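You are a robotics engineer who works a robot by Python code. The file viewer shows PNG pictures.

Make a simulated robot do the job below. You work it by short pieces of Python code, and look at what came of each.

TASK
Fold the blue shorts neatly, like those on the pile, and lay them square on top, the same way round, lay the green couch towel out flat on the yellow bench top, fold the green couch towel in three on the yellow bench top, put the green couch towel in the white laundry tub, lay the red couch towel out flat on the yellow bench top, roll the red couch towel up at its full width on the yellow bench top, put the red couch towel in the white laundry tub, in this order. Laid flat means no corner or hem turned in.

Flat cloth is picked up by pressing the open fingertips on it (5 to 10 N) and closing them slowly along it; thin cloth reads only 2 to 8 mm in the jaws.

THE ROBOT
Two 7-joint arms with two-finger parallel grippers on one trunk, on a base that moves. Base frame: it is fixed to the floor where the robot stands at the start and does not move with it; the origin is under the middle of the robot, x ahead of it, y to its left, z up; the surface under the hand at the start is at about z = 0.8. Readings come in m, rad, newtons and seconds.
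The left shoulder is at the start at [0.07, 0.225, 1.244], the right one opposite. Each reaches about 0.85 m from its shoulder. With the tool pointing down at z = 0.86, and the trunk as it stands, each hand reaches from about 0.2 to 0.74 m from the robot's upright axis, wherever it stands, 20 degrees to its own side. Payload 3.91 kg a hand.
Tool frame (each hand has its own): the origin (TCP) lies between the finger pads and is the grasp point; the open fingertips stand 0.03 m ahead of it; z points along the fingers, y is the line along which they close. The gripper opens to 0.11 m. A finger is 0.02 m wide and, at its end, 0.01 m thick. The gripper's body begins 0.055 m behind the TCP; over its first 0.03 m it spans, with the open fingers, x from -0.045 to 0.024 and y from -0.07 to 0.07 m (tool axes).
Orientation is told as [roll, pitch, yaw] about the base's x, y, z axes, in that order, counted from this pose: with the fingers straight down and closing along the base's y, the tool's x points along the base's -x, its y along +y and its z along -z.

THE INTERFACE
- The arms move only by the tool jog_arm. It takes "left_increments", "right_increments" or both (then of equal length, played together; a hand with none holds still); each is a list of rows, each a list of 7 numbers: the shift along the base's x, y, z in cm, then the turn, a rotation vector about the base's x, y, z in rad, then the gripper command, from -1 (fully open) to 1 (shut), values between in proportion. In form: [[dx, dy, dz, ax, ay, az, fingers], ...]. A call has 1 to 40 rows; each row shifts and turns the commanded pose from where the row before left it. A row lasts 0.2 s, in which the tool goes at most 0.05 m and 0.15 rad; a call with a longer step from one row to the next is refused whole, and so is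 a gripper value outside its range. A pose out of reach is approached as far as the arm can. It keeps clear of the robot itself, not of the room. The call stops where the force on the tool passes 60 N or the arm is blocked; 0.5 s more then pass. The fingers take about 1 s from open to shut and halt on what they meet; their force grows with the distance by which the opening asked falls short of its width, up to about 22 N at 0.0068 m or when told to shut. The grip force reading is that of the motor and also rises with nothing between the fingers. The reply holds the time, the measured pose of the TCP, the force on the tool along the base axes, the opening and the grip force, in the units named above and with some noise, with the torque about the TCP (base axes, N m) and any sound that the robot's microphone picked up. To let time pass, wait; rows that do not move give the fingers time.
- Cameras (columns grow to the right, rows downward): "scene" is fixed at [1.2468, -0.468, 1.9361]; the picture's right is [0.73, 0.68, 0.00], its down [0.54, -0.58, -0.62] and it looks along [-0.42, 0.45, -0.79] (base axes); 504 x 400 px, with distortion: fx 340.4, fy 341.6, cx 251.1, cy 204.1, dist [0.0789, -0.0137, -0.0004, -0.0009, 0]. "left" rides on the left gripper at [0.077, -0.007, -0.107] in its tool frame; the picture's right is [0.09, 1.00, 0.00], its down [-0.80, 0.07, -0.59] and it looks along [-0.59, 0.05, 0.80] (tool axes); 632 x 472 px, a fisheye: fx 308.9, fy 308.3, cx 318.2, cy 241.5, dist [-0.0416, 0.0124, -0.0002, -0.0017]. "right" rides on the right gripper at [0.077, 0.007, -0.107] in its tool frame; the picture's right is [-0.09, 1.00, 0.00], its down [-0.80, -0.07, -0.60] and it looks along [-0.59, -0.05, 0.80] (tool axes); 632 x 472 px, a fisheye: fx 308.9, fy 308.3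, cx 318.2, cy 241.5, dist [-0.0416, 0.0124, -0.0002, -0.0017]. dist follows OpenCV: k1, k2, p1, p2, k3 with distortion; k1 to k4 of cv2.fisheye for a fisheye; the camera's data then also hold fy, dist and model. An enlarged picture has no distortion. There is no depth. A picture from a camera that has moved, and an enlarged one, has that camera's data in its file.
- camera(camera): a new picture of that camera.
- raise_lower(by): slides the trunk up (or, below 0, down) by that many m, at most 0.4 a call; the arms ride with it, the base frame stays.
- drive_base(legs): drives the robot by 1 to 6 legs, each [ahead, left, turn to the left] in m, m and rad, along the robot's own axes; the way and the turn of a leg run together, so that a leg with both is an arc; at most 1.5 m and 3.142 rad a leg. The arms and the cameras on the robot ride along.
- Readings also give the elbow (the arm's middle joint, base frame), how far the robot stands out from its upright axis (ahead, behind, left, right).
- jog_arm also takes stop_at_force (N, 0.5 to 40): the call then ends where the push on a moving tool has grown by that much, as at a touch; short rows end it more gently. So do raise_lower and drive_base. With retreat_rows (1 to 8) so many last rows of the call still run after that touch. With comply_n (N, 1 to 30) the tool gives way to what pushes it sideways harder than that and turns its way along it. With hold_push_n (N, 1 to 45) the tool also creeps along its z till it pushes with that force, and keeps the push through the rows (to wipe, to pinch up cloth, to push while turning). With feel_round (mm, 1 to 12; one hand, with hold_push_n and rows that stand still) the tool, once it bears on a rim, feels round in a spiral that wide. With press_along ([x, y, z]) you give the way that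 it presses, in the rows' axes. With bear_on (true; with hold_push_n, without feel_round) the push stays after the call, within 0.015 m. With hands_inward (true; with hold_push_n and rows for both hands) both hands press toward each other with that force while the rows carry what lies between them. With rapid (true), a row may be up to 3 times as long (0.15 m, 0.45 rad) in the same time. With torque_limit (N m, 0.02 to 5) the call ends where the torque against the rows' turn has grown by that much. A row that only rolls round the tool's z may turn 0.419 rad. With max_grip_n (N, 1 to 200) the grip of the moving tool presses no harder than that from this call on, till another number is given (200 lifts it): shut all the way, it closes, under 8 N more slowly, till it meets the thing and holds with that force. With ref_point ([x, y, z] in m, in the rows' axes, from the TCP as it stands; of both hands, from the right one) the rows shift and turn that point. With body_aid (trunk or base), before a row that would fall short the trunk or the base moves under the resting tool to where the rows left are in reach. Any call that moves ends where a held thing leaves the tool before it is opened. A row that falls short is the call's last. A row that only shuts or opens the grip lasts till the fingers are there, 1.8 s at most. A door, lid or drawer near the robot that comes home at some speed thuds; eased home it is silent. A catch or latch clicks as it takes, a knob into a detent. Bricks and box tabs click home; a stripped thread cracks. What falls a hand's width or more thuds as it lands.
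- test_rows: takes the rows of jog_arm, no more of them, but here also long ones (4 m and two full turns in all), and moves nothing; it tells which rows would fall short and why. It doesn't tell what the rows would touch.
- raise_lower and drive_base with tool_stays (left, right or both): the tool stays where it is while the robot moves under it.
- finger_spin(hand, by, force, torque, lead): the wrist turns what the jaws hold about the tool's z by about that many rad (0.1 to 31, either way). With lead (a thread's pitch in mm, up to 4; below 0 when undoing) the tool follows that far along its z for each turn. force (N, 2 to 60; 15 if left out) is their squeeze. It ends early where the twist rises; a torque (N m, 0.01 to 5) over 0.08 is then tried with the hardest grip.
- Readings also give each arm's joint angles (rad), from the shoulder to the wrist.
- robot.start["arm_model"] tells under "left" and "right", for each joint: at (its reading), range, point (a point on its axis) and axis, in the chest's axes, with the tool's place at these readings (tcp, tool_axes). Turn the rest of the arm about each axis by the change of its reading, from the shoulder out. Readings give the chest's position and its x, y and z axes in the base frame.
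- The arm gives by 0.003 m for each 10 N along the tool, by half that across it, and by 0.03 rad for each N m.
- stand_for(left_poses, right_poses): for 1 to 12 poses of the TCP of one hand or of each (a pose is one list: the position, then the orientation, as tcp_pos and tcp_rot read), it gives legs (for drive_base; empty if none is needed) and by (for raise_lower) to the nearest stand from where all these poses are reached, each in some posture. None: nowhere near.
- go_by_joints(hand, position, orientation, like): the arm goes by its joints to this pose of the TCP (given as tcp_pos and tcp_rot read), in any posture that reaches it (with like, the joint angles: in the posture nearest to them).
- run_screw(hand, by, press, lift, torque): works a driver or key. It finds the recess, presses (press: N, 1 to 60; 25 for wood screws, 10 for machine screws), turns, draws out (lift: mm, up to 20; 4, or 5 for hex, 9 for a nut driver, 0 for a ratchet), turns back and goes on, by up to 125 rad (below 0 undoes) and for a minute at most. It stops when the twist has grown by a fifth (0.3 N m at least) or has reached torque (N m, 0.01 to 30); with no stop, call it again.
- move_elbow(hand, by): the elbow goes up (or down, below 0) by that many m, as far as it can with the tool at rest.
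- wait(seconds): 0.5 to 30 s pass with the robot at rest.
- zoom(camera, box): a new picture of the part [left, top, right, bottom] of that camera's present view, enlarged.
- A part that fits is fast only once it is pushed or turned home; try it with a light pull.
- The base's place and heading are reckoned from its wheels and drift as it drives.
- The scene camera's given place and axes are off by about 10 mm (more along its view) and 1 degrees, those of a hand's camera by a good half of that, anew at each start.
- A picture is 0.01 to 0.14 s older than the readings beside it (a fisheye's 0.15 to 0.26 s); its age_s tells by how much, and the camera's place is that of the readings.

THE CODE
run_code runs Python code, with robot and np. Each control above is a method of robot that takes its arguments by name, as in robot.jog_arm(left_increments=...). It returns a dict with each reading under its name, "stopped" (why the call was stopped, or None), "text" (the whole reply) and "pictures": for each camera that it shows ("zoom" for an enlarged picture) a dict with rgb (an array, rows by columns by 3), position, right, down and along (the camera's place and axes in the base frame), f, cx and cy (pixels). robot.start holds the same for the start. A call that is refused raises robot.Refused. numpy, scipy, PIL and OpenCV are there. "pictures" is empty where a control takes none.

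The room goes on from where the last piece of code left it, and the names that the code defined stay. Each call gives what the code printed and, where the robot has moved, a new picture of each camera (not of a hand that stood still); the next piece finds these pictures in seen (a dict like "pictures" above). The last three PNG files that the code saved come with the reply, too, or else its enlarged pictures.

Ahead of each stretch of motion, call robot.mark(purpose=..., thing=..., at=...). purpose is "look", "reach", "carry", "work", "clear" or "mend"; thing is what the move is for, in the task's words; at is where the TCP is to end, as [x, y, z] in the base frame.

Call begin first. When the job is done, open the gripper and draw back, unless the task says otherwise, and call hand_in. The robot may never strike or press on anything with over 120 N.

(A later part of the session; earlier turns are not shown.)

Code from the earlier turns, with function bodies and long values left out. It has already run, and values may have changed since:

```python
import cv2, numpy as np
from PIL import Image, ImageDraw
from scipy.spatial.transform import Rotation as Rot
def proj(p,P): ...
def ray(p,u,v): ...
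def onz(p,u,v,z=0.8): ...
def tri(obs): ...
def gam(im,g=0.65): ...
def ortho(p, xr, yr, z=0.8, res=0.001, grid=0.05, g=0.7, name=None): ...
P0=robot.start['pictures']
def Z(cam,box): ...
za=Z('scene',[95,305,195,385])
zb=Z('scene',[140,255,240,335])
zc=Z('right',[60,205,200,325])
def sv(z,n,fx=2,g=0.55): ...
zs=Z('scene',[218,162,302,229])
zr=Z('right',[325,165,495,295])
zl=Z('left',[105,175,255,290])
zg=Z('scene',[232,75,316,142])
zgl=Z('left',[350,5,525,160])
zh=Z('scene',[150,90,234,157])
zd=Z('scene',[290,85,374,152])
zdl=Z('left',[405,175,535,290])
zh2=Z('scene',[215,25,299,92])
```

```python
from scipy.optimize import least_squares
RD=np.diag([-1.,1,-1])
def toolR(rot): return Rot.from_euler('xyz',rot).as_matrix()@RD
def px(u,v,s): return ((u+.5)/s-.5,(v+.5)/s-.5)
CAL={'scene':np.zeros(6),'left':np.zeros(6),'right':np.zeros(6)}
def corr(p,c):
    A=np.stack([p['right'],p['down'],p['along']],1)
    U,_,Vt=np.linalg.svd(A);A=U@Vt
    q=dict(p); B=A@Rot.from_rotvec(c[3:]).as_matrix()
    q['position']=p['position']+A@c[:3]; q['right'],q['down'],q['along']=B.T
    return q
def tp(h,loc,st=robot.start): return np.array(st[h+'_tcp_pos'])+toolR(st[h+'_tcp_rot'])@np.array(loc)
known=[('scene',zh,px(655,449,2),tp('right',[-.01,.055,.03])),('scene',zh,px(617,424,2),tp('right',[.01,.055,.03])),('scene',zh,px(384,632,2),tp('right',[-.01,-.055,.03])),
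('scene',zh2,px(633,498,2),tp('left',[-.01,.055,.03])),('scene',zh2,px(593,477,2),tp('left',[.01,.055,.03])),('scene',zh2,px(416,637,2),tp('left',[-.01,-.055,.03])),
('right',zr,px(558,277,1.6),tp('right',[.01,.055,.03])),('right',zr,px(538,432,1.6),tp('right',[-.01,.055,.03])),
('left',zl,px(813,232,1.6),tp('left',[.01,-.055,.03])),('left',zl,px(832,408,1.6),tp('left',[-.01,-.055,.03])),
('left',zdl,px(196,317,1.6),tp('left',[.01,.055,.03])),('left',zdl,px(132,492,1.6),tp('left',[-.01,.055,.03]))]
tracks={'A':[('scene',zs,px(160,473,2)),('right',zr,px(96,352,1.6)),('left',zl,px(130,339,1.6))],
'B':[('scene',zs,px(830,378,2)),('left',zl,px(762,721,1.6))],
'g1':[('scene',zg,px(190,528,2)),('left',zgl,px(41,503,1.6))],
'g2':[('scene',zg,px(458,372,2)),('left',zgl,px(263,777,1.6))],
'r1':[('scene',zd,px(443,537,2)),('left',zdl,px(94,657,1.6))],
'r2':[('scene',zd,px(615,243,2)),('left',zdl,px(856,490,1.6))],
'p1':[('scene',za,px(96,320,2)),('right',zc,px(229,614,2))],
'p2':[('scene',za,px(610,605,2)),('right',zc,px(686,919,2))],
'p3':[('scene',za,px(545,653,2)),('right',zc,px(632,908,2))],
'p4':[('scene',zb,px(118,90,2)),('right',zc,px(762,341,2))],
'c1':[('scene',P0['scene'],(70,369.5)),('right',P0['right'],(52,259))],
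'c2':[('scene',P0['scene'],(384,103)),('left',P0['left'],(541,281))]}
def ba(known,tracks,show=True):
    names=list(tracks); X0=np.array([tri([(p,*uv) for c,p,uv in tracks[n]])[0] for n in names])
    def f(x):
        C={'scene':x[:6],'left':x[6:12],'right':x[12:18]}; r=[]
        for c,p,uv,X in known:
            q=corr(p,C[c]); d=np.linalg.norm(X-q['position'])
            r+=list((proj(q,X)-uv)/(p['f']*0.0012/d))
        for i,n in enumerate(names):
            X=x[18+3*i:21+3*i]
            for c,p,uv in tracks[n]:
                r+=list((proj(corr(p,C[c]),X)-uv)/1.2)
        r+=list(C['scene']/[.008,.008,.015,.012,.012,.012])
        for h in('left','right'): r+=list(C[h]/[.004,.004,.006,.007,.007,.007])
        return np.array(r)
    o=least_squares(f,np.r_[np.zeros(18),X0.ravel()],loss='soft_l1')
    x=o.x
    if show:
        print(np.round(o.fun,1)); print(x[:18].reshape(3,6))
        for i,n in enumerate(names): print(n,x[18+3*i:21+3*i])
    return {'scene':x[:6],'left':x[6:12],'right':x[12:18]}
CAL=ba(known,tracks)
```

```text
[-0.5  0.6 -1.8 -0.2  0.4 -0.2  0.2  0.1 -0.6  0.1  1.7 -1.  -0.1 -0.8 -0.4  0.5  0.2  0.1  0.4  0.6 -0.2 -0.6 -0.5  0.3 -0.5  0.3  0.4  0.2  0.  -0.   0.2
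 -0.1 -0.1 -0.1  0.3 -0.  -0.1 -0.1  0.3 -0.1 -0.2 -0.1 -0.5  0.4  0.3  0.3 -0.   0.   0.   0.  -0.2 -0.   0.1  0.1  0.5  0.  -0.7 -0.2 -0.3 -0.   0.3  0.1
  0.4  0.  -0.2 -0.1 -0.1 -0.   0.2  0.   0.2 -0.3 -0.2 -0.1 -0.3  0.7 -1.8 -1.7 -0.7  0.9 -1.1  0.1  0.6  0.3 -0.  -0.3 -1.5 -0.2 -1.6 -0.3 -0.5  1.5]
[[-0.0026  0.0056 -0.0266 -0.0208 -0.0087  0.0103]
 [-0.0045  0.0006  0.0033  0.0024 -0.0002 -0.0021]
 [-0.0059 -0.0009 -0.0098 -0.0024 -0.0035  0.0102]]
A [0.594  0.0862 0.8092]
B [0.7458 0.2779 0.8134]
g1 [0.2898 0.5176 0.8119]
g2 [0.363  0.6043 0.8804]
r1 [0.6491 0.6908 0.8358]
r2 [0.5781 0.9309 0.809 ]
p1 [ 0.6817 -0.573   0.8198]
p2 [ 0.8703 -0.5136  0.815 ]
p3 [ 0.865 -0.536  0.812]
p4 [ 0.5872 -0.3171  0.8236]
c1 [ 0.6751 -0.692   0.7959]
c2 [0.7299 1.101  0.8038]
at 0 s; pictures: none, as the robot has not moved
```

```python
def C(p,cam='scene'): return corr(p,CAL[cam])
sc=C(P0['scene'])
cFL=onz(C(zg),*px(245,41,2)); cFR=onz(sc,70,369.5); cBL=onz(sc,384,103)
print(cFL,cFR,cBL)
d=cFL-cFR; TH=np.arctan2(-d[0],d[1]); print(np.degrees(TH))
RB=Rot.from_euler('z',TH).as_matrix()
def W(p): return np.asarray(p,float)@RB.T   # bench -> base
def Bn(p): return np.asarray(p,float)@RB    # base -> bench
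print(Bn(cFL),Bn(cFR),Bn(cBL))
def gridon(im,xr,yr,res,grid):
    ov=im.copy()
    gx=np.arange(np.ceil(xr[0]/grid-1e-6)*grid,xr[1],grid); gy=np.arange(np.ceil(yr[0]/grid-1e-6)*grid,yr[1],grid)
    for x in gx:
        r=int(round((xr[1]-x)/res)); cv2.line(ov,(0,r),(im.shape[1],r),(255,255,255),1)
    for y in gy:
        c=int(round((yr[1]-y)/res)); cv2.line(ov,(c,0),(c,im.shape[0]),(255,255,255),1)
    im=cv2.addWeighted(ov,0.18,im,0.82,0)
    for x in gx:
        r=int(round((xr[1]-x)/res)); cv2.putText(im,'%.2f'%x,(1,r+4),0,0.38,(255,255,255),1,cv2.LINE_AA)
    for y in gy:
        c=int(round((yr[1]-y)/res)); cv2.putText(im,'%.2f'%y,(c-15,11),0,0.38,(255,255,255),1,cv2.LINE_AA)
    return im
def omap(ps,xr,yr,z=0.803,res=0.001,grid=0.05,g=0.55,name=None):
    xs=xr[1]-res*np.arange(int(round((xr[1]-xr[0])/res))); ys=yr[1]-res*np.arange(int(round((yr[1]-yr[0])/res)))
    X,Y=np.meshgrid(xs,ys,indexing='ij'); P=W(np.stack([X,Y,np.full_like(X,z)],-1))
    acc=np.zeros(X.shape+(3,)); wt=np.zeros(X.shape)
    for p in ps:
        uv=proj(p,P).astype(np.float32); h,w=p['rgb'].shape[:2]
        im=cv2.remap(np.ascontiguousarray(p['rgb']),uv[...,0],uv[...,1],cv2.INTER_CUBIC)
        m=np.clip(np.minimum(np.minimum(uv[...,0]-1,w-2-uv[...,0]),np.minimum(uv[...,1]-1,h-2-uv[...,1])),0,40)
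        acc+=im*m[...,None]; wt+=m
    im=gam(np.clip(acc/np.maximum(wt,1e-6)[...,None],0,255),g)
    if grid: im=gridon(im,xr,yr,res,grid)
    if name: Image.fromarray(im).save(name+'.png')
    return im
def stiles(xr,yr,z=0.803,tile=(100,80)):
    sc=C(P0['scene'])
    gx,gy=np.meshgrid(np.linspace(*xr,25),np.linspace(*yr,25)); uv=proj(sc,W(np.stack([gx,gy,np.full_like(gx,z)],-1))).reshape(-1,2)
    uv=uv[(uv[:,0]>0)&(uv[:,0]<504)&(uv[:,1]>0)&(uv[:,1]<400)]
    lo=uv.min(0)-4;hi=uv.max(0)+4; out=[]
    nx=int(np.ceil((hi[0]-lo[0]-10)/(tile[0]-10))); ny=int(np.ceil((hi[1]-lo[1]-10)/(tile[1]-10)))
    for a in (np.linspace(lo[0],hi[0]-tile[0],nx) if nx>1 else [(lo[0]+hi[0]-tile[0])/2]):
        for b in (np.linspace(lo[1],hi[1]-tile[1],ny) if ny>1 else [(lo[1]+hi[1]-tile[1])/2]):
            a_=np.clip(a,0,504-tile[0]);b_=np.clip(b,0,400-tile[1])
            if ((uv[:,0]>a_)&(uv[:,0]<a_+tile[0])&(uv[:,1]>b_)&(uv[:,1]<b_+tile[1])).any():
                out.append(C(Z('scene',[a_,b_,a_+tile[0],b_+tile[1]])))
    return out
def smap(xr,yr,name='a',z=0.803,res=0.001,grid=0.05,tile=(100,80),g=0.55):
    global LT
    LT=stiles(xr,yr,z,tile); return omap(LT,xr,yr,z,res,grid,g,name)
smap((0.25,1.2),(-1.0,0.85),'a',res=0.0015,grid=0.1,tile=(168,133));
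smap((0.33,0.73),(-0.92,-0.45),'b',z=0.82,res=0.0005); PILE_T=LT
sv(Z('scene',[20,30,260,290]),'c',2)
```

```text
[0.0526 0.8095 0.8   ] [ 0.6776 -0.691   0.8   ] [0.7292 1.1026 0.8   ]
22.614333531892477
[0.3598 0.7271 0.8   ] [ 0.3598 -0.8984  0.8   ] [1.0971 0.7374 0.8   ]
at 0 s; pictures: a.png, b.png, c.png
```

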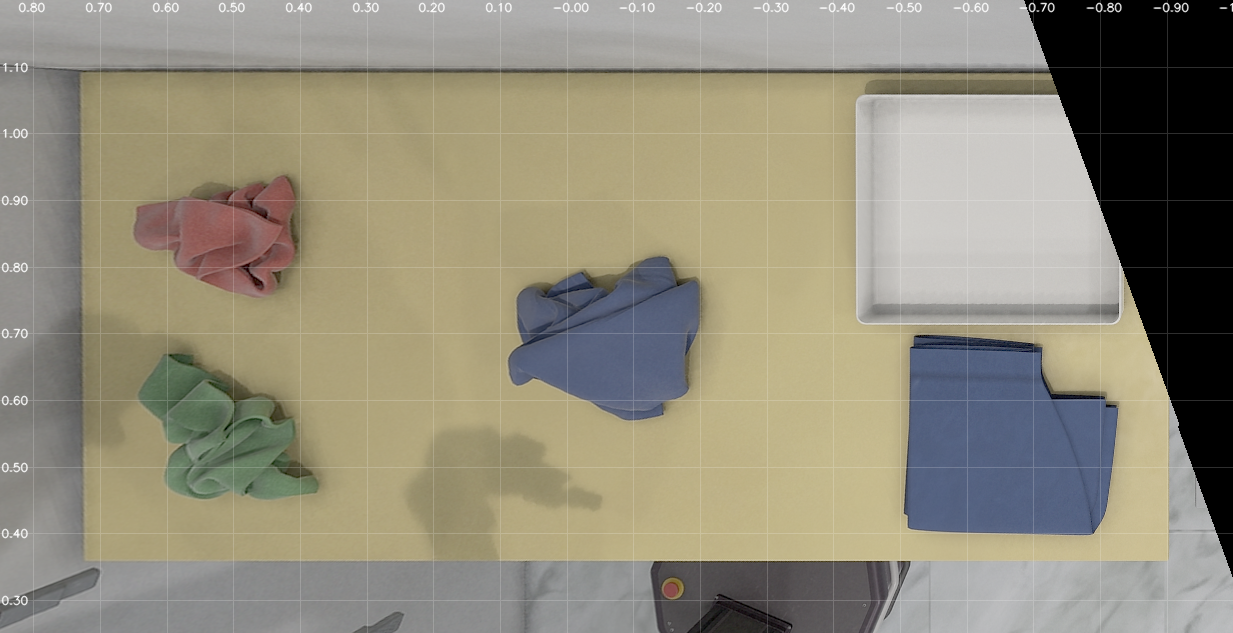

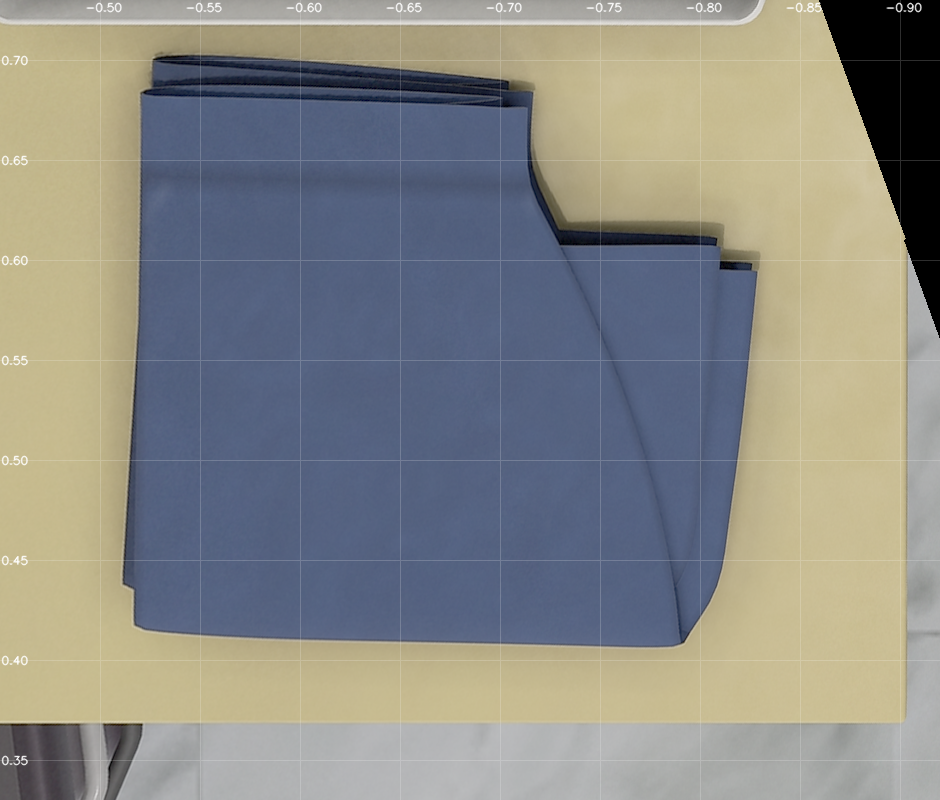

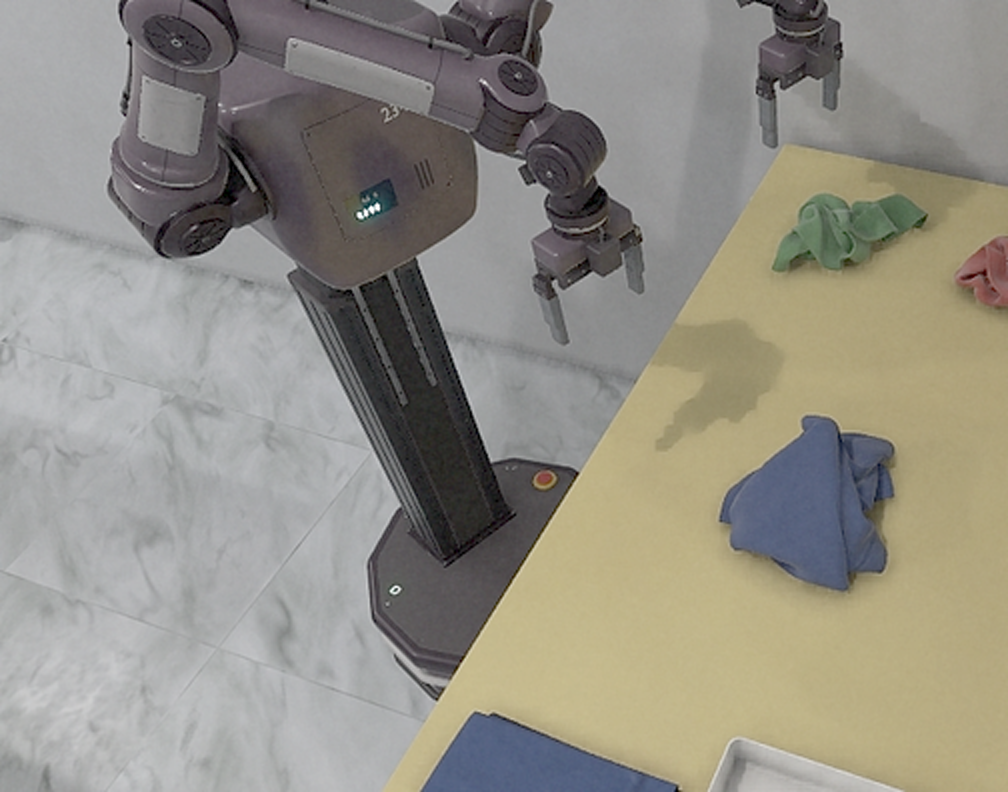

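```python
def Zavg(cam,box,n=4):
    zs_=[Z(cam,box) for _ in range(n)]; p=dict(zs_[0]); p['rgb']=np.mean([z['rgb'].astype(np.float32) for z in zs_],0).astype(np.float32); return p
def enh(p,n,s=2,lo=None,hi=None,ch=2):
    im=p['rgb'].astype(np.float32); m=im[...,2]>im[...,0]*1.25
    b=im[...,ch]; lo_,hi_=np.percentile(b[m],[2,99.5])
    o=np.clip((im-lo_*0.8)/(hi_-lo_*0.8),0,1)*255
    Image.fromarray(cv2.resize(o.astype(np.uint8),None,fx=s,fy=s,interpolation=cv2.INTER_CUBIC)).save(n+'.png')
e1=Zavg('scene',[222,165,294,227],6); enh(e1,'a',2.4)
e2=Zavg('right',[330,168,440,278],6); enh(e2,'b',1.7)
e3=Zavg('scene',[150,270,234,350],4); enh(e3,'c',2)
```

```text
at 0 s; pictures: a.png, b.png, c.png
```

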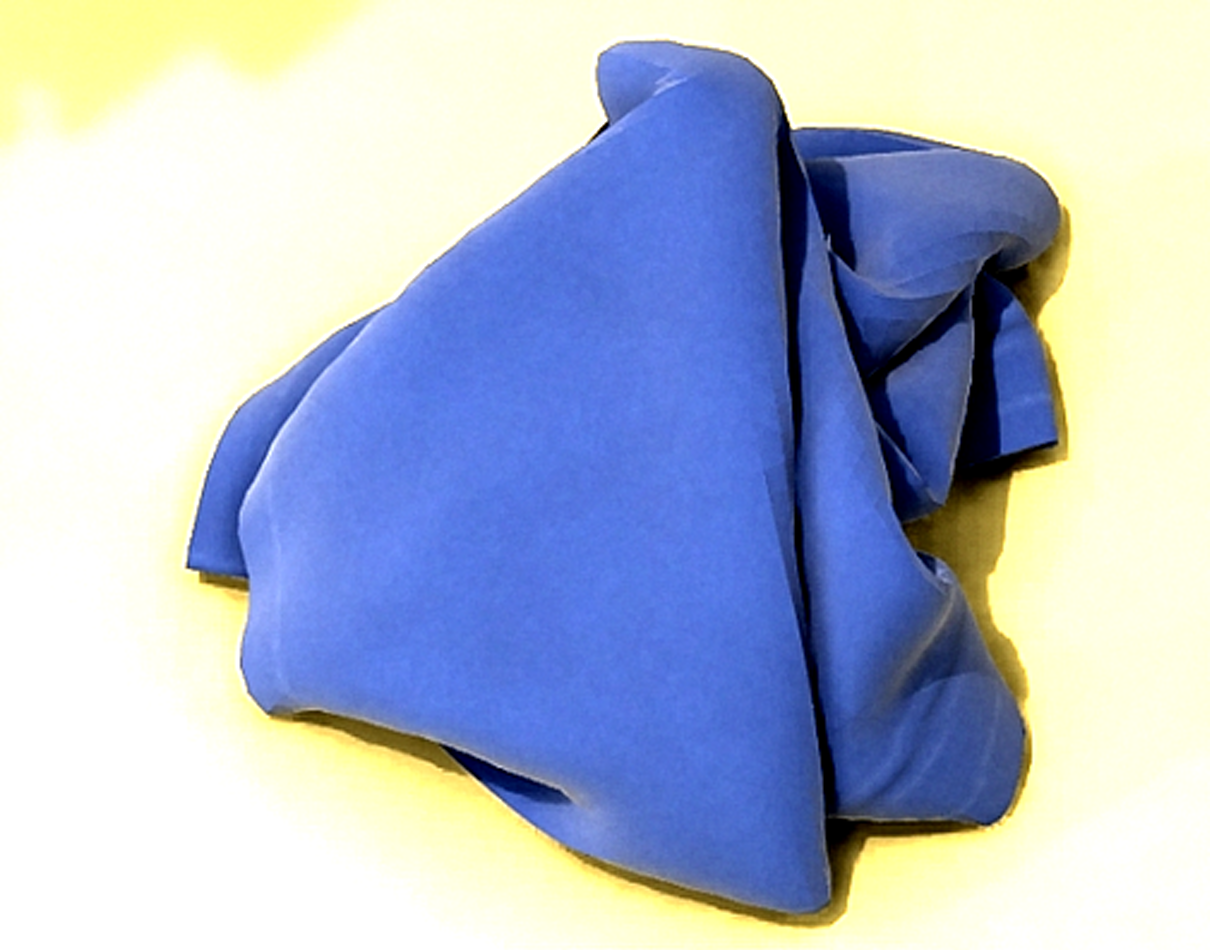

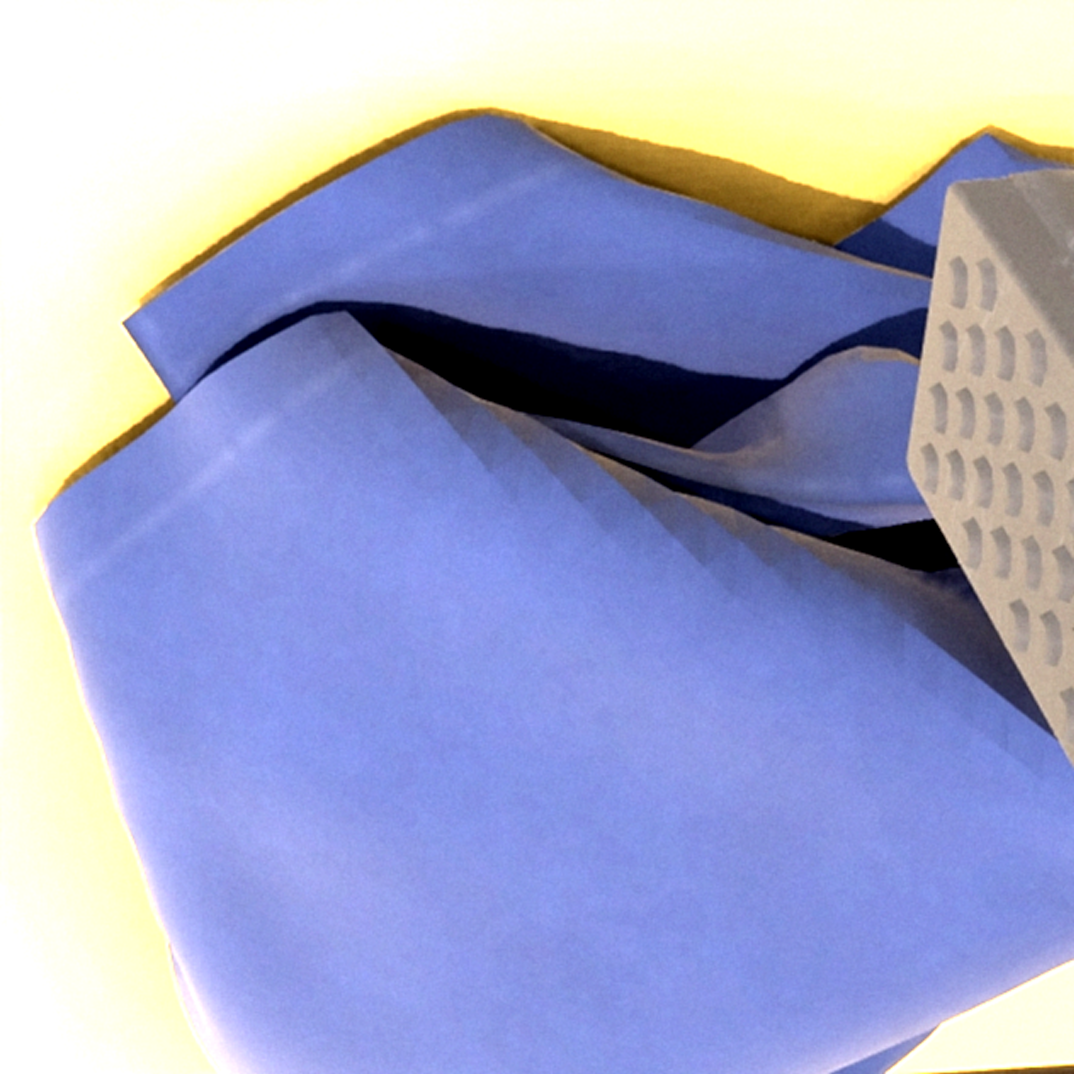

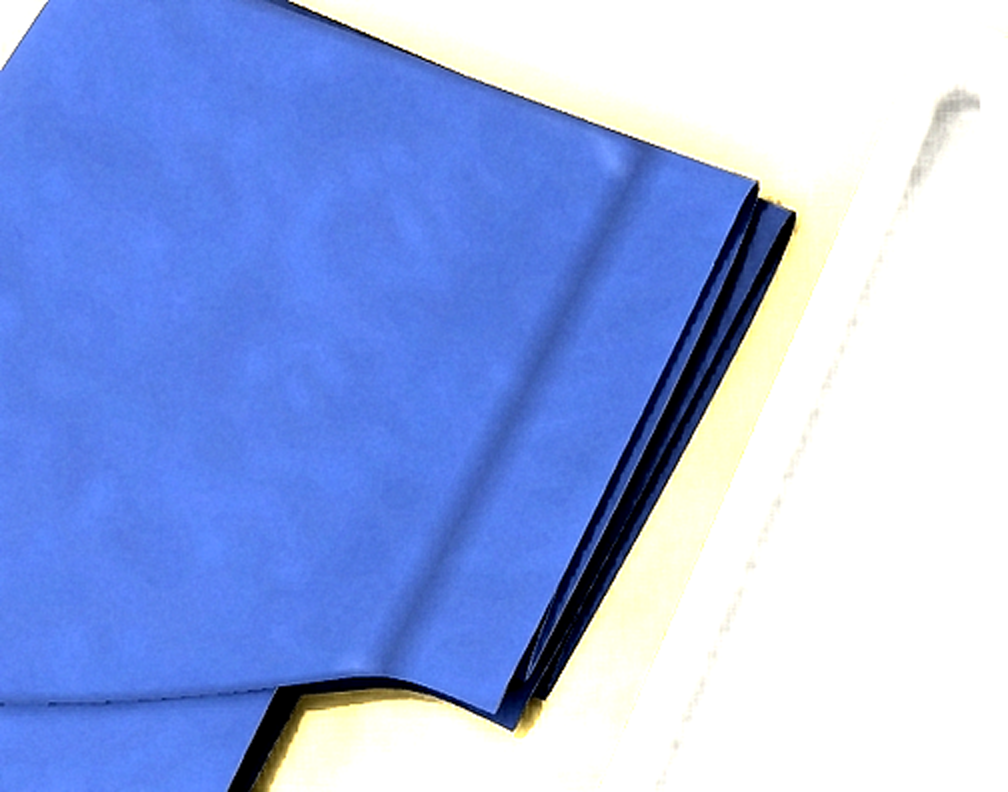

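```python
ST=dict(robot.start)
def upd(r,show=True):
    global ST
    ST.update({k:v for k,v in r.items() if k!='pictures'})
    if show: st(r)
    return r
def pos(h): return Bn(ST[h+'_tcp_pos'])
def rot(h): return RB.T@toolR(ST[h+'_tcp_rot'])
def eul(R): return np.degrees(Rot.from_matrix(R@RD).as_euler('xyz'))
def st(r=None):
    print('t',ST['time_s'],'stopped',ST['stopped'],'base',Bn([*ST['robot x, y, heading'][:2],0])[:2],round(np.degrees(ST['robot x, y, heading'][2]-TH),1),'chest z',ST['chest position'][2])
    for h in('left','right'):
        print(' ',h[0],pos(h),np.round(eul(rot(h)),1),'w',ST[h+'_grip_width'],'gf',ST[h+'_finger_force'],'F',np.round(Bn(ST[h+'_contact_force']),1),'q',np.round(ST[h+'_joint angles'],2),'el',np.round(Bn(ST[h+'_elbow']),2))
    if r is not None:
        keys=set(ST.keys())
        for l in r['text'].split('\n'):
            if l.split(':')[0] not in robot.start: print('  >',l)
def mark(p,t,at): robot.mark(purpose=p,thing=t,at=[float(a) for a in W(at)])
mark('reach','blue shorts',[0.78,-0.03,0.83])
r=upd(robot.drive_base(legs=[[0.0,-0.03,TH+0.001]]))
print(r['text'])
```

```text
t 1.7 stopped None base [-0.0059 -0.0314] -0.0 chest z 1.2439
  l [0.3832 0.4502 1.1638] [-0.2  0.2 -0. ] w 0.11 gf 0.2 F [0.1 0.4 0.3] q [ 0.    2.41 -0.14  1.79 -1.21  0.79  1.88] el [0.08 0.4  1.47]
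  r [0.4339 0.0355 1.1312] [-0.1  0.2  0.1] w 0.11 gf 0.0 F [-1.2  0.3  0.7] q [ 2.64 -0.16 -2.34  1.66 -0.45  0.96 -2.74] el [ 0.22 -0.19  1.5 ]
time_s: 1.7
left_tcp_pos: [0.1806, 0.5629, 1.1638]
left_tcp_rot: [-0.003, 0.004, 0.394]
left_contact_force: [-0.1, 0.4, 0.3]
left_torque: [0.03, 0.19, 0.05]
left_grip_width: 0.11
left_finger_force: 0.2
left_joint angles: [0.005, 2.412, -0.138, 1.794, -1.21, 0.787, 1.881]
left_elbow: [-0.077, 0.399, 1.466]
right_tcp_pos: [0.3869, 0.1996, 1.1312]
right_tcp_rot: [-0.002, 0.004, 0.396]
right_contact_force: [-1.2, -0.2, 0.7]
right_torque: [0.05, -0.18, -0.06]
right_grip_width: 0.11
right_finger_force: 0.0
right_joint angles: [2.642, -0.159, -2.339, 1.665, -0.452, 0.965, -2.738]
right_elbow: [0.275, -0.094, 1.495]
trunk travel left (down, up): [-0.739, 0.201]
robot x, y, heading: [0.0066, -0.0313, 0.394]
stands out: [0.49, 0.26, 0.55, 0.29]
chest position: [0.0095, -0.0255, 1.2439]
chest axes: [[0.9227, 0.3856, -0.0037], [-0.3856, 0.9227, -0.0019], [0.0027, 0.0032, 1.0]]
at 2 s; pictures: scene, right, left
```

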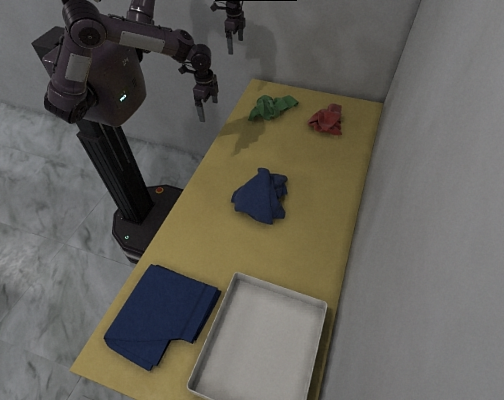

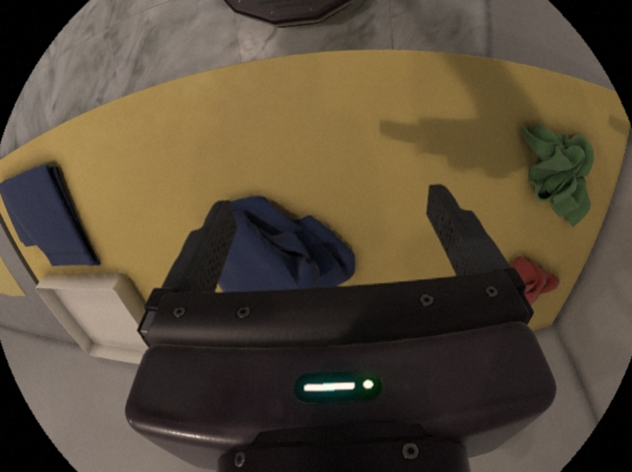

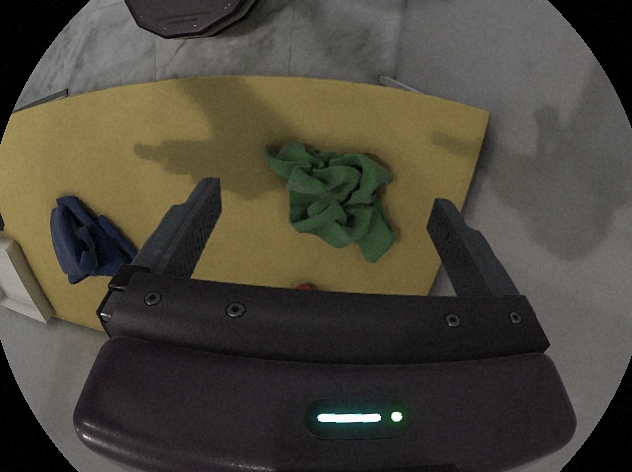

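```python
sv(Z('left',[0,0,440,140]),'a',2,0.5)
zr2=Zavg('right',[210,185,365,300],3); enh(zr2,'b',1.7)
zl2=Zavg('left',[40,185,150,295],3); enh(zl2,'c',1.7)
pl=C(seen['left'],'left')
print(Bn(onz(pl,381,77,0)),Bn(onz(pl,66,91,0)),Bn(onz(pl,200,76,0)),Bn(onz(pl,190,38,0.2)))
P1=dict(seen)
```

```text
[0.3927 0.694  0.    ] [ 0.3986 -0.8621  0.    ] [ 0.4282 -0.0506  0.    ] [ 0.2612 -0.0149  0.2   ]
at 2 s; pictures: a.png, b.png, c.png
```

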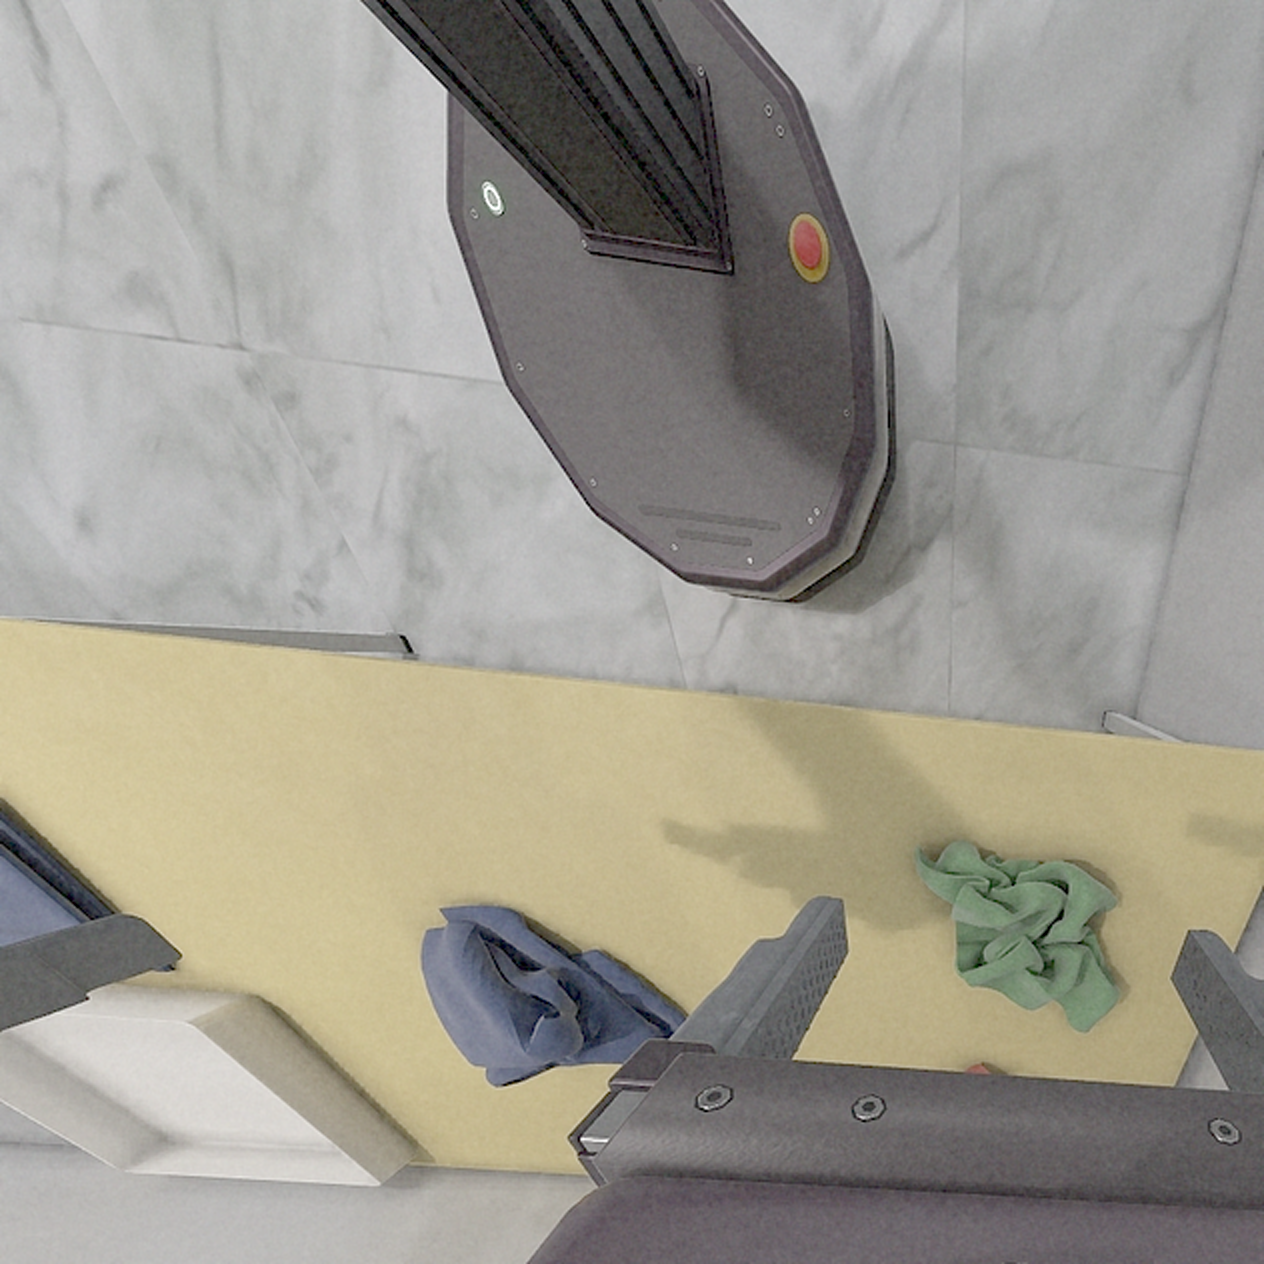

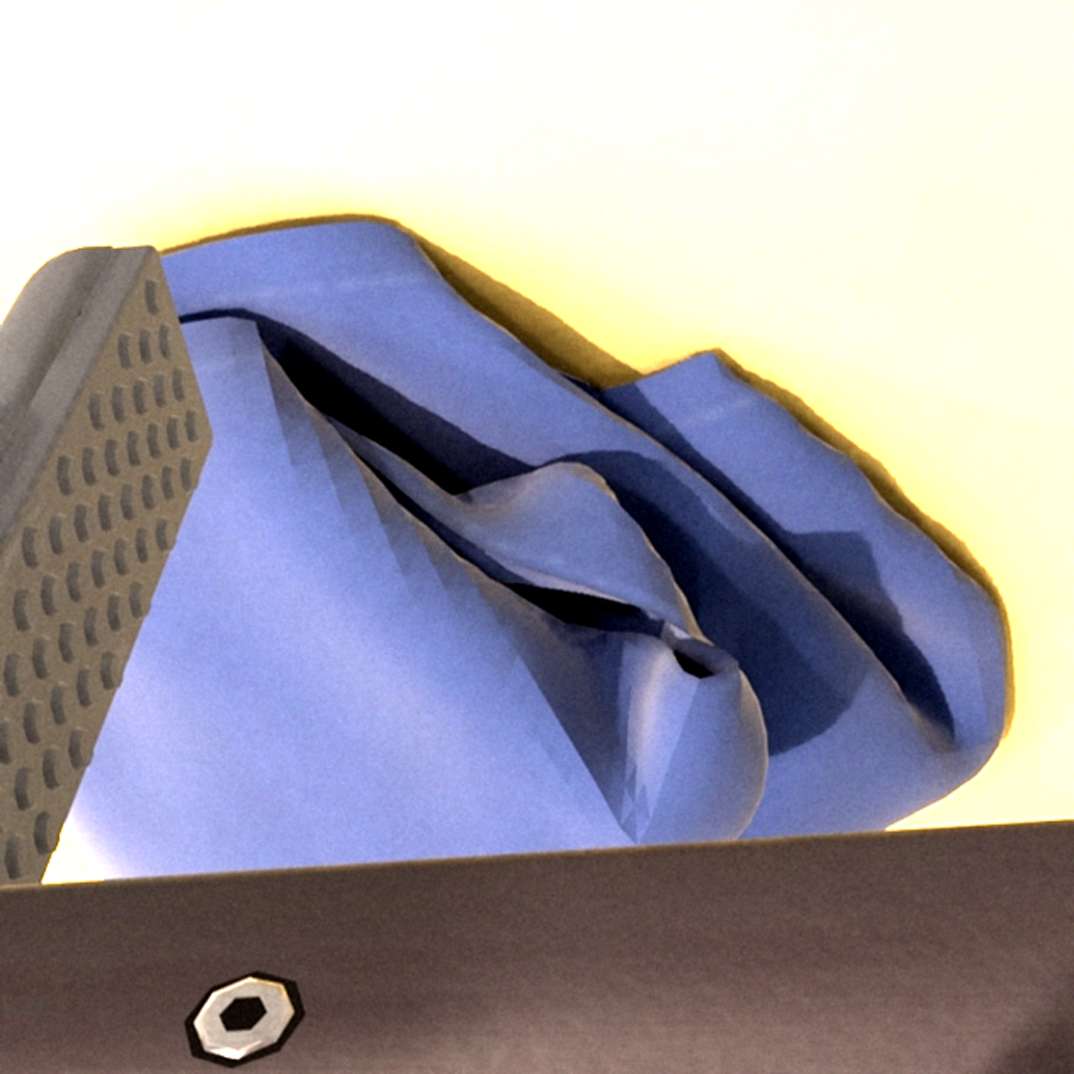

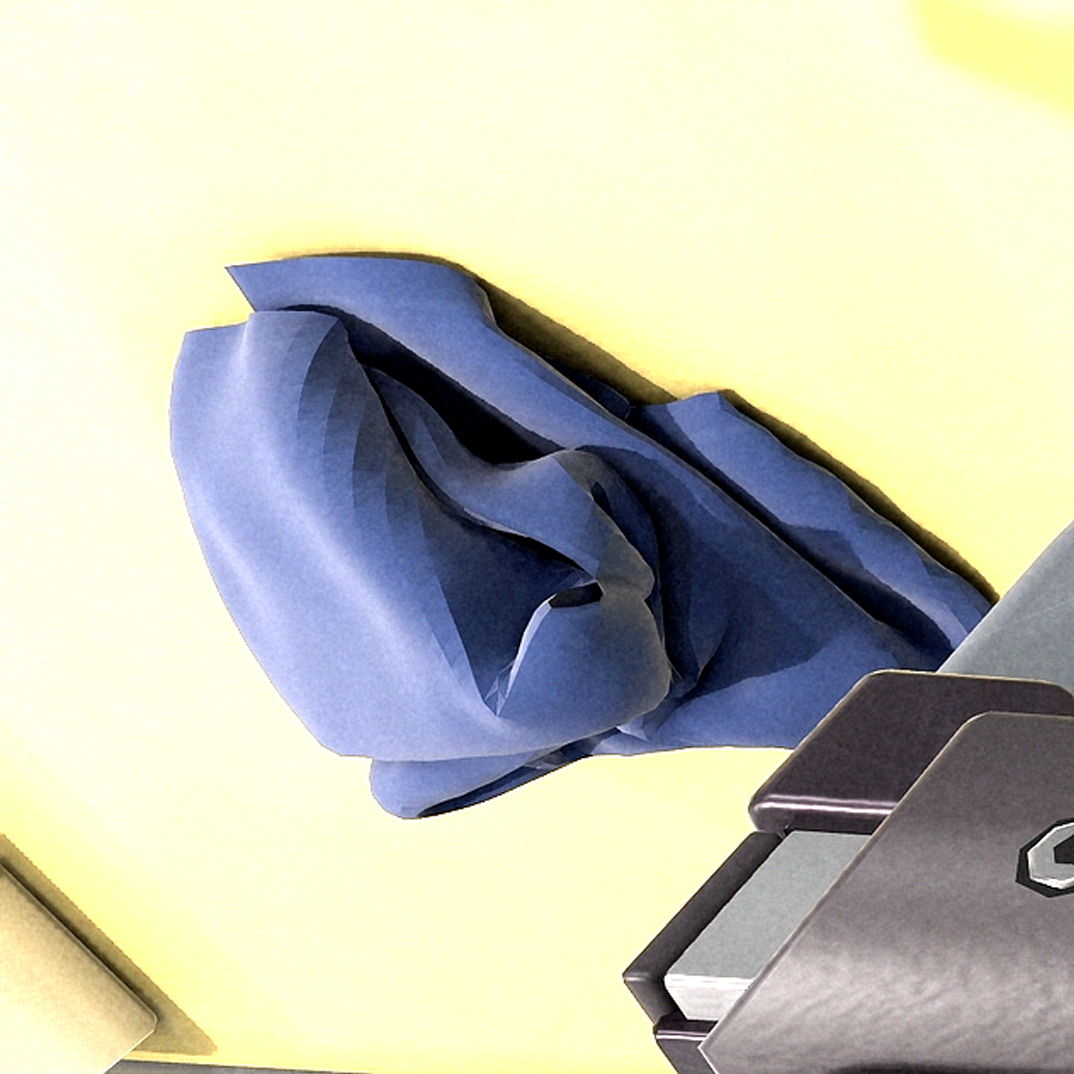

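```python
AM=robot.start['arm_model']
def fk(h,q,chest=None,full=False):
    m=AM[h]; R=np.eye(3); t=np.zeros(3); pts=[];axs=[]
    for i in range(7):
        a=np.array(m['axis'][i]);a/=np.linalg.norm(a); p=np.array(m['point'][i])
        pts.append(R@p+t); axs.append(R@a)
        Ri=Rot.from_rotvec(a*(q[i]-m['at'][i])).as_matrix()
        t=R@(p-Ri@p)+t; R=R@Ri
    P=R@np.array(m['tcp'])+t; T=R@np.array(m['tool_axes']).T
    c=np.zeros(3) if chest is None else np.asarray(chest)
    if full: return P+c,T,np.array(pts)+c,np.array(axs)
    return P+c,T
def ORI(roll=0,pitch=0,yaw=0): return Rot.from_euler('xyz',[roll,pitch,yaw],degrees=True).as_matrix()@RD
def ik(h,P,T,chest,q0,it=80,center=0.0):
    rg=np.array(AM[h]['range']); q=np.array(q0,float); mid=rg.mean(1); hw=(rg[:,1]-rg[:,0])/2
    for k in range(it):
        p,R,pts,axs=fk(h,q,chest,True)
        e=np.r_[P-p,0.3*Rot.from_matrix(T@R.T).as_rotvec()]
        J=np.r_[np.cross(axs,p-pts).T,0.3*axs.T]
        Ji=J.T@np.linalg.inv(J@J.T+1e-4*np.eye(6))
        dq=Ji@e
        if center and k<it-8: dq+=(np.eye(7)-Ji@J)@(-center*((q-mid)/hw)**5)
        n=np.abs(dq).max()
        if n>0.3: dq*=0.3/n
        q=np.clip(q+dq,rg[:,0]+.02,rg[:,1]-.02)
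        if not center and np.linalg.norm(e)<2e-4: break
    return q,np.linalg.norm(e)
def margin(h,q): rg=np.array(AM[h]['range']); return np.minimum(q-rg[:,0],rg[:,1]-q)
def postures(h,P,T,chest,n=24,seed=0):
    rng=np.random.default_rng(seed); rg=np.array(AM[h]['range']); out=[]
    for i in range(n):
        q,e=ik(h,np.array(P),T,chest,rng.uniform(rg[:,0],rg[:,1]),center=0.3)
        if e<2e-3 and all(np.abs(q-o).max()>0.3 for o in out): out.append(q)
    for q in out: print(h,np.round(q,2),'margin',round(margin(h,q).min(),2),'elbow',np.round(fk(h,q,chest,True)[2][3],2))
    return out
ch=np.array([0.14,-0.03,1.244])
print(fk('left',ST['left_joint angles'],Bn(ST['chest position']))[0],pos('left'))
for h,P,T in [('left',[0.78,-0.02,0.83],ORI()),('left',[0.55,0.15,0.83],ORI()),('left',[0.55,0.15,1.35],ORI(0,-80,0)),('right',[0.55,-0.2,0.83],ORI()),('right',[0.55,-0.2,1.2],ORI(0,-80,30))]:
    print(P); postures(h,P,T,ch)
smap((0.68,0.88),(-0.2,0.1),'a',z=0.812,res=0.0003,grid=0.02,tile=(72,57));
```

```text
[0.38   0.4475 1.1683] [0.3832 0.4502 1.1638]
[0.78, -0.02, 0.83]
left [ 0.96 -0.26 -0.22  0.42 -0.23 -1.41  0.56] margin 0.14 elbow [0.45 0.11 1.1 ]
[0.55, 0.15, 0.83]
left [-0.05  0.12 -0.27  1.91  0.39 -1.85 -0.1 ] margin 0.16 elbow [0.21 0.22 0.95]
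left [ 1.29  0.79 -1.73  1.81 -1.27 -0.27  2.56] margin 0.2 elbow [0.42 0.39 1.18]
[0.55, 0.15, 1.35]
[0.55, -0.2, 0.83]
right [ 0.09  0.29 -0.56  1.85  0.98 -1.93 -0.39] margin 0.08 elbow [ 0.25 -0.33  0.96]
right [-0.04  0.13 -0.31  1.91  0.38 -1.85 -0.05] margin 0.15 elbow [ 0.21 -0.29  0.94]
right [ 1.3   0.74 -1.74  1.8  -1.27 -0.27  2.61] margin 0.19 elbow [ 0.43 -0.45  1.18]
[0.55, -0.2, 1.2]
at 2 s; pictures: a.png
```

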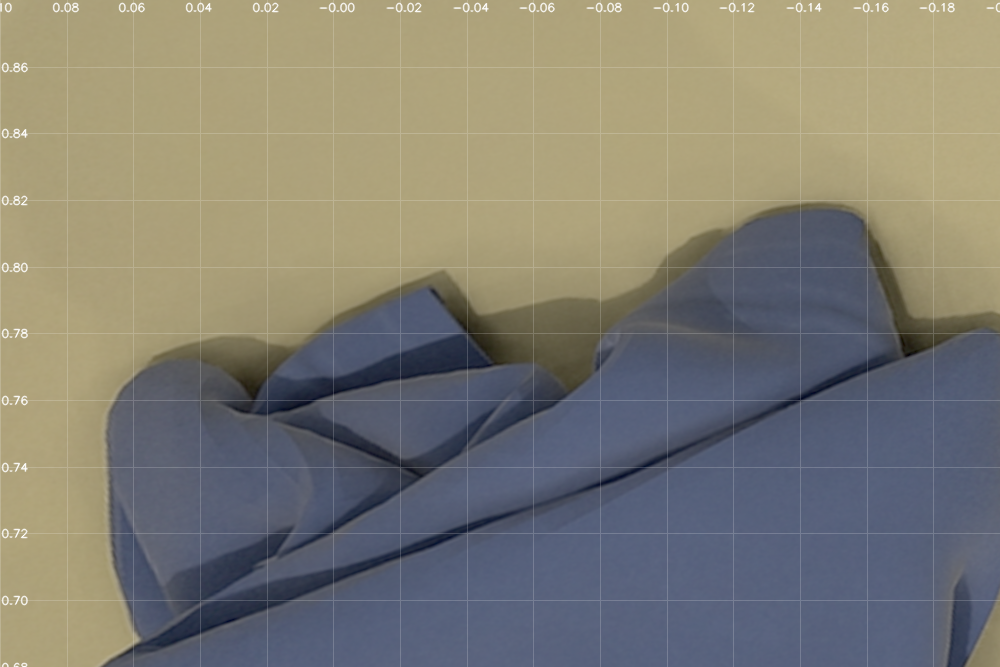

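```python
def manifold(h,P,T,chest,n=40,seed=1,pr=True):
    rng=np.random.default_rng(seed); rg=np.array(AM[h]['range']); out=[]
    for i in range(n):
        q,e=ik(h,np.array(P),T,chest,rng.uniform(rg[:,0],rg[:,1]),it=50)
        if e<2e-3 and all(np.abs(q-o).max()>0.25 for o in out): out.append(q)
    out.sort(key=lambda q:fk(h,q,chest,True)[2][3][2])
    if pr:
        for q in out: print('  ',np.round(q,2),'m',round(margin(h,q).min(),2),'el',np.round(fk(h,q,chest,True)[2][3],2))
    return out
for cz in (1.244,1.42):
  ch=np.array([0.15,-0.03,cz])
  for h,P,T in [('left',[0.78,-0.02,0.83],ORI(0,0,30)),('left',[0.42,0.16,0.83],ORI()),('left',[0.6,0.16,1.0],ORI()),('left',[0.65,0.1,1.42],ORI()),('left',[0.72,0.1,1.42],ORI(0,-60,0))]:
    print(cz,P,eul(T)); manifold(h,P,T,ch)
```

```text
1.244 [0.78, -0.02, 0.83] [ 0.  0. 30.]
   [ 0.89 -0.24 -0.23  0.55 -0.31 -1.46  1.16] m 0.16 el [0.45 0.12 1.08]
   [ 0.98 -0.22 -0.27  0.42 -0.58 -1.38  1.43] m 0.18 el [0.47 0.12 1.1 ]
   [ 1.19 -0.25 -0.4   0.05 -0.74 -1.14  1.6 ] m 0.02 el [0.49 0.11 1.16]
1.244 [0.42, 0.16, 0.83] [0. 0. 0.]
   [-0.5  -0.38  0.25  2.28 -1.03 -1.8   0.61] m 0.02 el [0.1  0.09 0.99]
   [ 2.88  2.55  2.44  2.26  1.24 -1.84 -0.37] m 0.02 el [0.17 0.35 0.99]
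   [-0.12  0.68 -0.86  2.23  1.45 -1.9  -0.43] m 0.02 el [0.2  0.37 1.  ]
   [ 0.77  1.01 -1.34  2.24 -1.45 -0.6   2.71] m 0.02 el [0.34 0.44 1.12]
   [ 1.01  1.02 -1.61  2.25 -1.33 -0.54  2.74] m 0.13 el [0.36 0.44 1.15]
   [ 1.49  0.92 -2.16  2.27 -1.07 -0.44  2.83] m 0.18 el [0.41 0.42 1.22]
1.244 [0.6, 0.16, 1.0] [0. 0. 0.]
   [ 1.82  0.79 -1.82  1.88 -1.45  0.15  2.65] m 0.02 el [0.43 0.39 1.3 ]
   [-1.13  2.4   1.07  1.91 -1.28  0.24  2.69] m 0.02 el [0.43 0.38 1.34]
   [-0.88  2.55  0.72  1.95 -0.99  0.38  2.8 ] m 0.02 el [0.42 0.35 1.4 ]
1.244 [0.65, 0.1, 1.42] [0. 0. 0.]
1.244 [0.72, 0.1, 1.42] [  0. -60.   0.]
   [ 2.44  0.59 -1.6   1.63 -1.45 -0.16  2.6 ] m 0.02 el [0.38 0.34 1.44]
1.42 [0.78, -0.02, 0.83] [ 0.  0. 30.]
1.42 [0.42, 0.16, 0.83] [0. 0. 0.]
   [-0.47 -0.26 -0.03  1.73  0.67 -1.18 -0.72] m 0.14 el [0.1  0.12 1.15]
   [-0.27  0.53 -0.43  1.71 -0.82 -1.09  1.34] m 0.65 el [0.17 0.34 1.16]
   [-0.09  0.68 -0.68  1.7  -0.89 -0.97  1.63] m 0.58 el [0.21 0.37 1.18]
   [ 0.22  0.82 -1.1   1.71 -0.87 -0.82  1.92] m 0.59 el [0.27 0.4  1.21]
   [ 0.42  0.85 -1.35  1.71 -0.84 -0.75  2.05] m 0.63 el [0.31 0.4  1.23]
   [ 0.63  0.84 -1.63  1.72 -0.79 -0.67  2.18] m 0.67 el [0.34 0.4  1.25]
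   [ 0.93  0.77 -2.03  1.73 -0.69 -0.56  2.38] m 0.54 el [0.39 0.39 1.28]
   [ 1.11  0.67 -2.28  1.74 -0.61 -0.49  2.52] m 0.29 el [0.43 0.37 1.3 ]
1.42 [0.6, 0.16, 1.0] [0. 0. 0.]
   [ 0.08 -0.17  0.16  1.74 -0.69 -1.85  0.52] m 0.15 el [0.26 0.15 1.13]
   [ 0.22 -0.35  0.45  1.63 -1.3  -1.99  0.88] m 0.02 el [0.3  0.1  1.15]
   [ 0.27  0.31 -0.62  1.63  1.3  -1.99 -0.72] m 0.02 el [0.31 0.27 1.15]
   [ 1.11  0.74 -1.46  1.62 -1.37 -0.34  2.39] m 0.09 el [0.43 0.38 1.32]
   [ 1.3   0.74 -1.72  1.64 -1.25 -0.22  2.46] m 0.22 el [0.44 0.38 1.36]
   [ 1.55  0.67 -2.08  1.68 -1.05 -0.07  2.57] m 0.41 el [0.46 0.37 1.41]
1.42 [0.65, 0.1, 1.42] [0. 0. 0.]
   [ 2.54  0.26 -2.25  1.42 -1.45  0.96  2.45] m 0.02 el [0.39 0.25 1.66]
1.42 [0.72, 0.1, 1.42] [  0. -60.   0.]
   [ 0.67  0.04 -0.23  2.1  -0.29 -1.74  0.51] m 0.27 el [0.42 0.2  1.2 ]
   [ 0.68 -0.1  -0.09  2.08 -0.69 -1.77  0.73] m 0.24 el [0.42 0.16 1.2 ]
   [ 0.79  0.28 -0.55  2.09  0.58 -1.76  0.03] m 0.25 el [0.44 0.27 1.23]
   [ 0.76 -0.38  0.16  2.01 -1.32 -1.89  1.04] m 0.02 el [0.42 0.08 1.23]
   [ 1.17  0.5  -1.02  1.99  1.45 -1.94 -0.38] m 0.02 el [0.47 0.32 1.33]
   [ 1.95  0.74 -1.45  1.99 -1.45 -0.58  2.76] m 0.02 el [0.43 0.38 1.51]
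   [-1.13  2.4   1.62  2.   -1.41 -0.55  2.77] m 0.02 el [0.43 0.38 1.52]
   [-0.58  2.55  0.96  2.05 -1.01 -0.32  2.95] m 0.02 el [0.37 0.35 1.63]
at 2 s; pictures: none, as the robot has not moved
```

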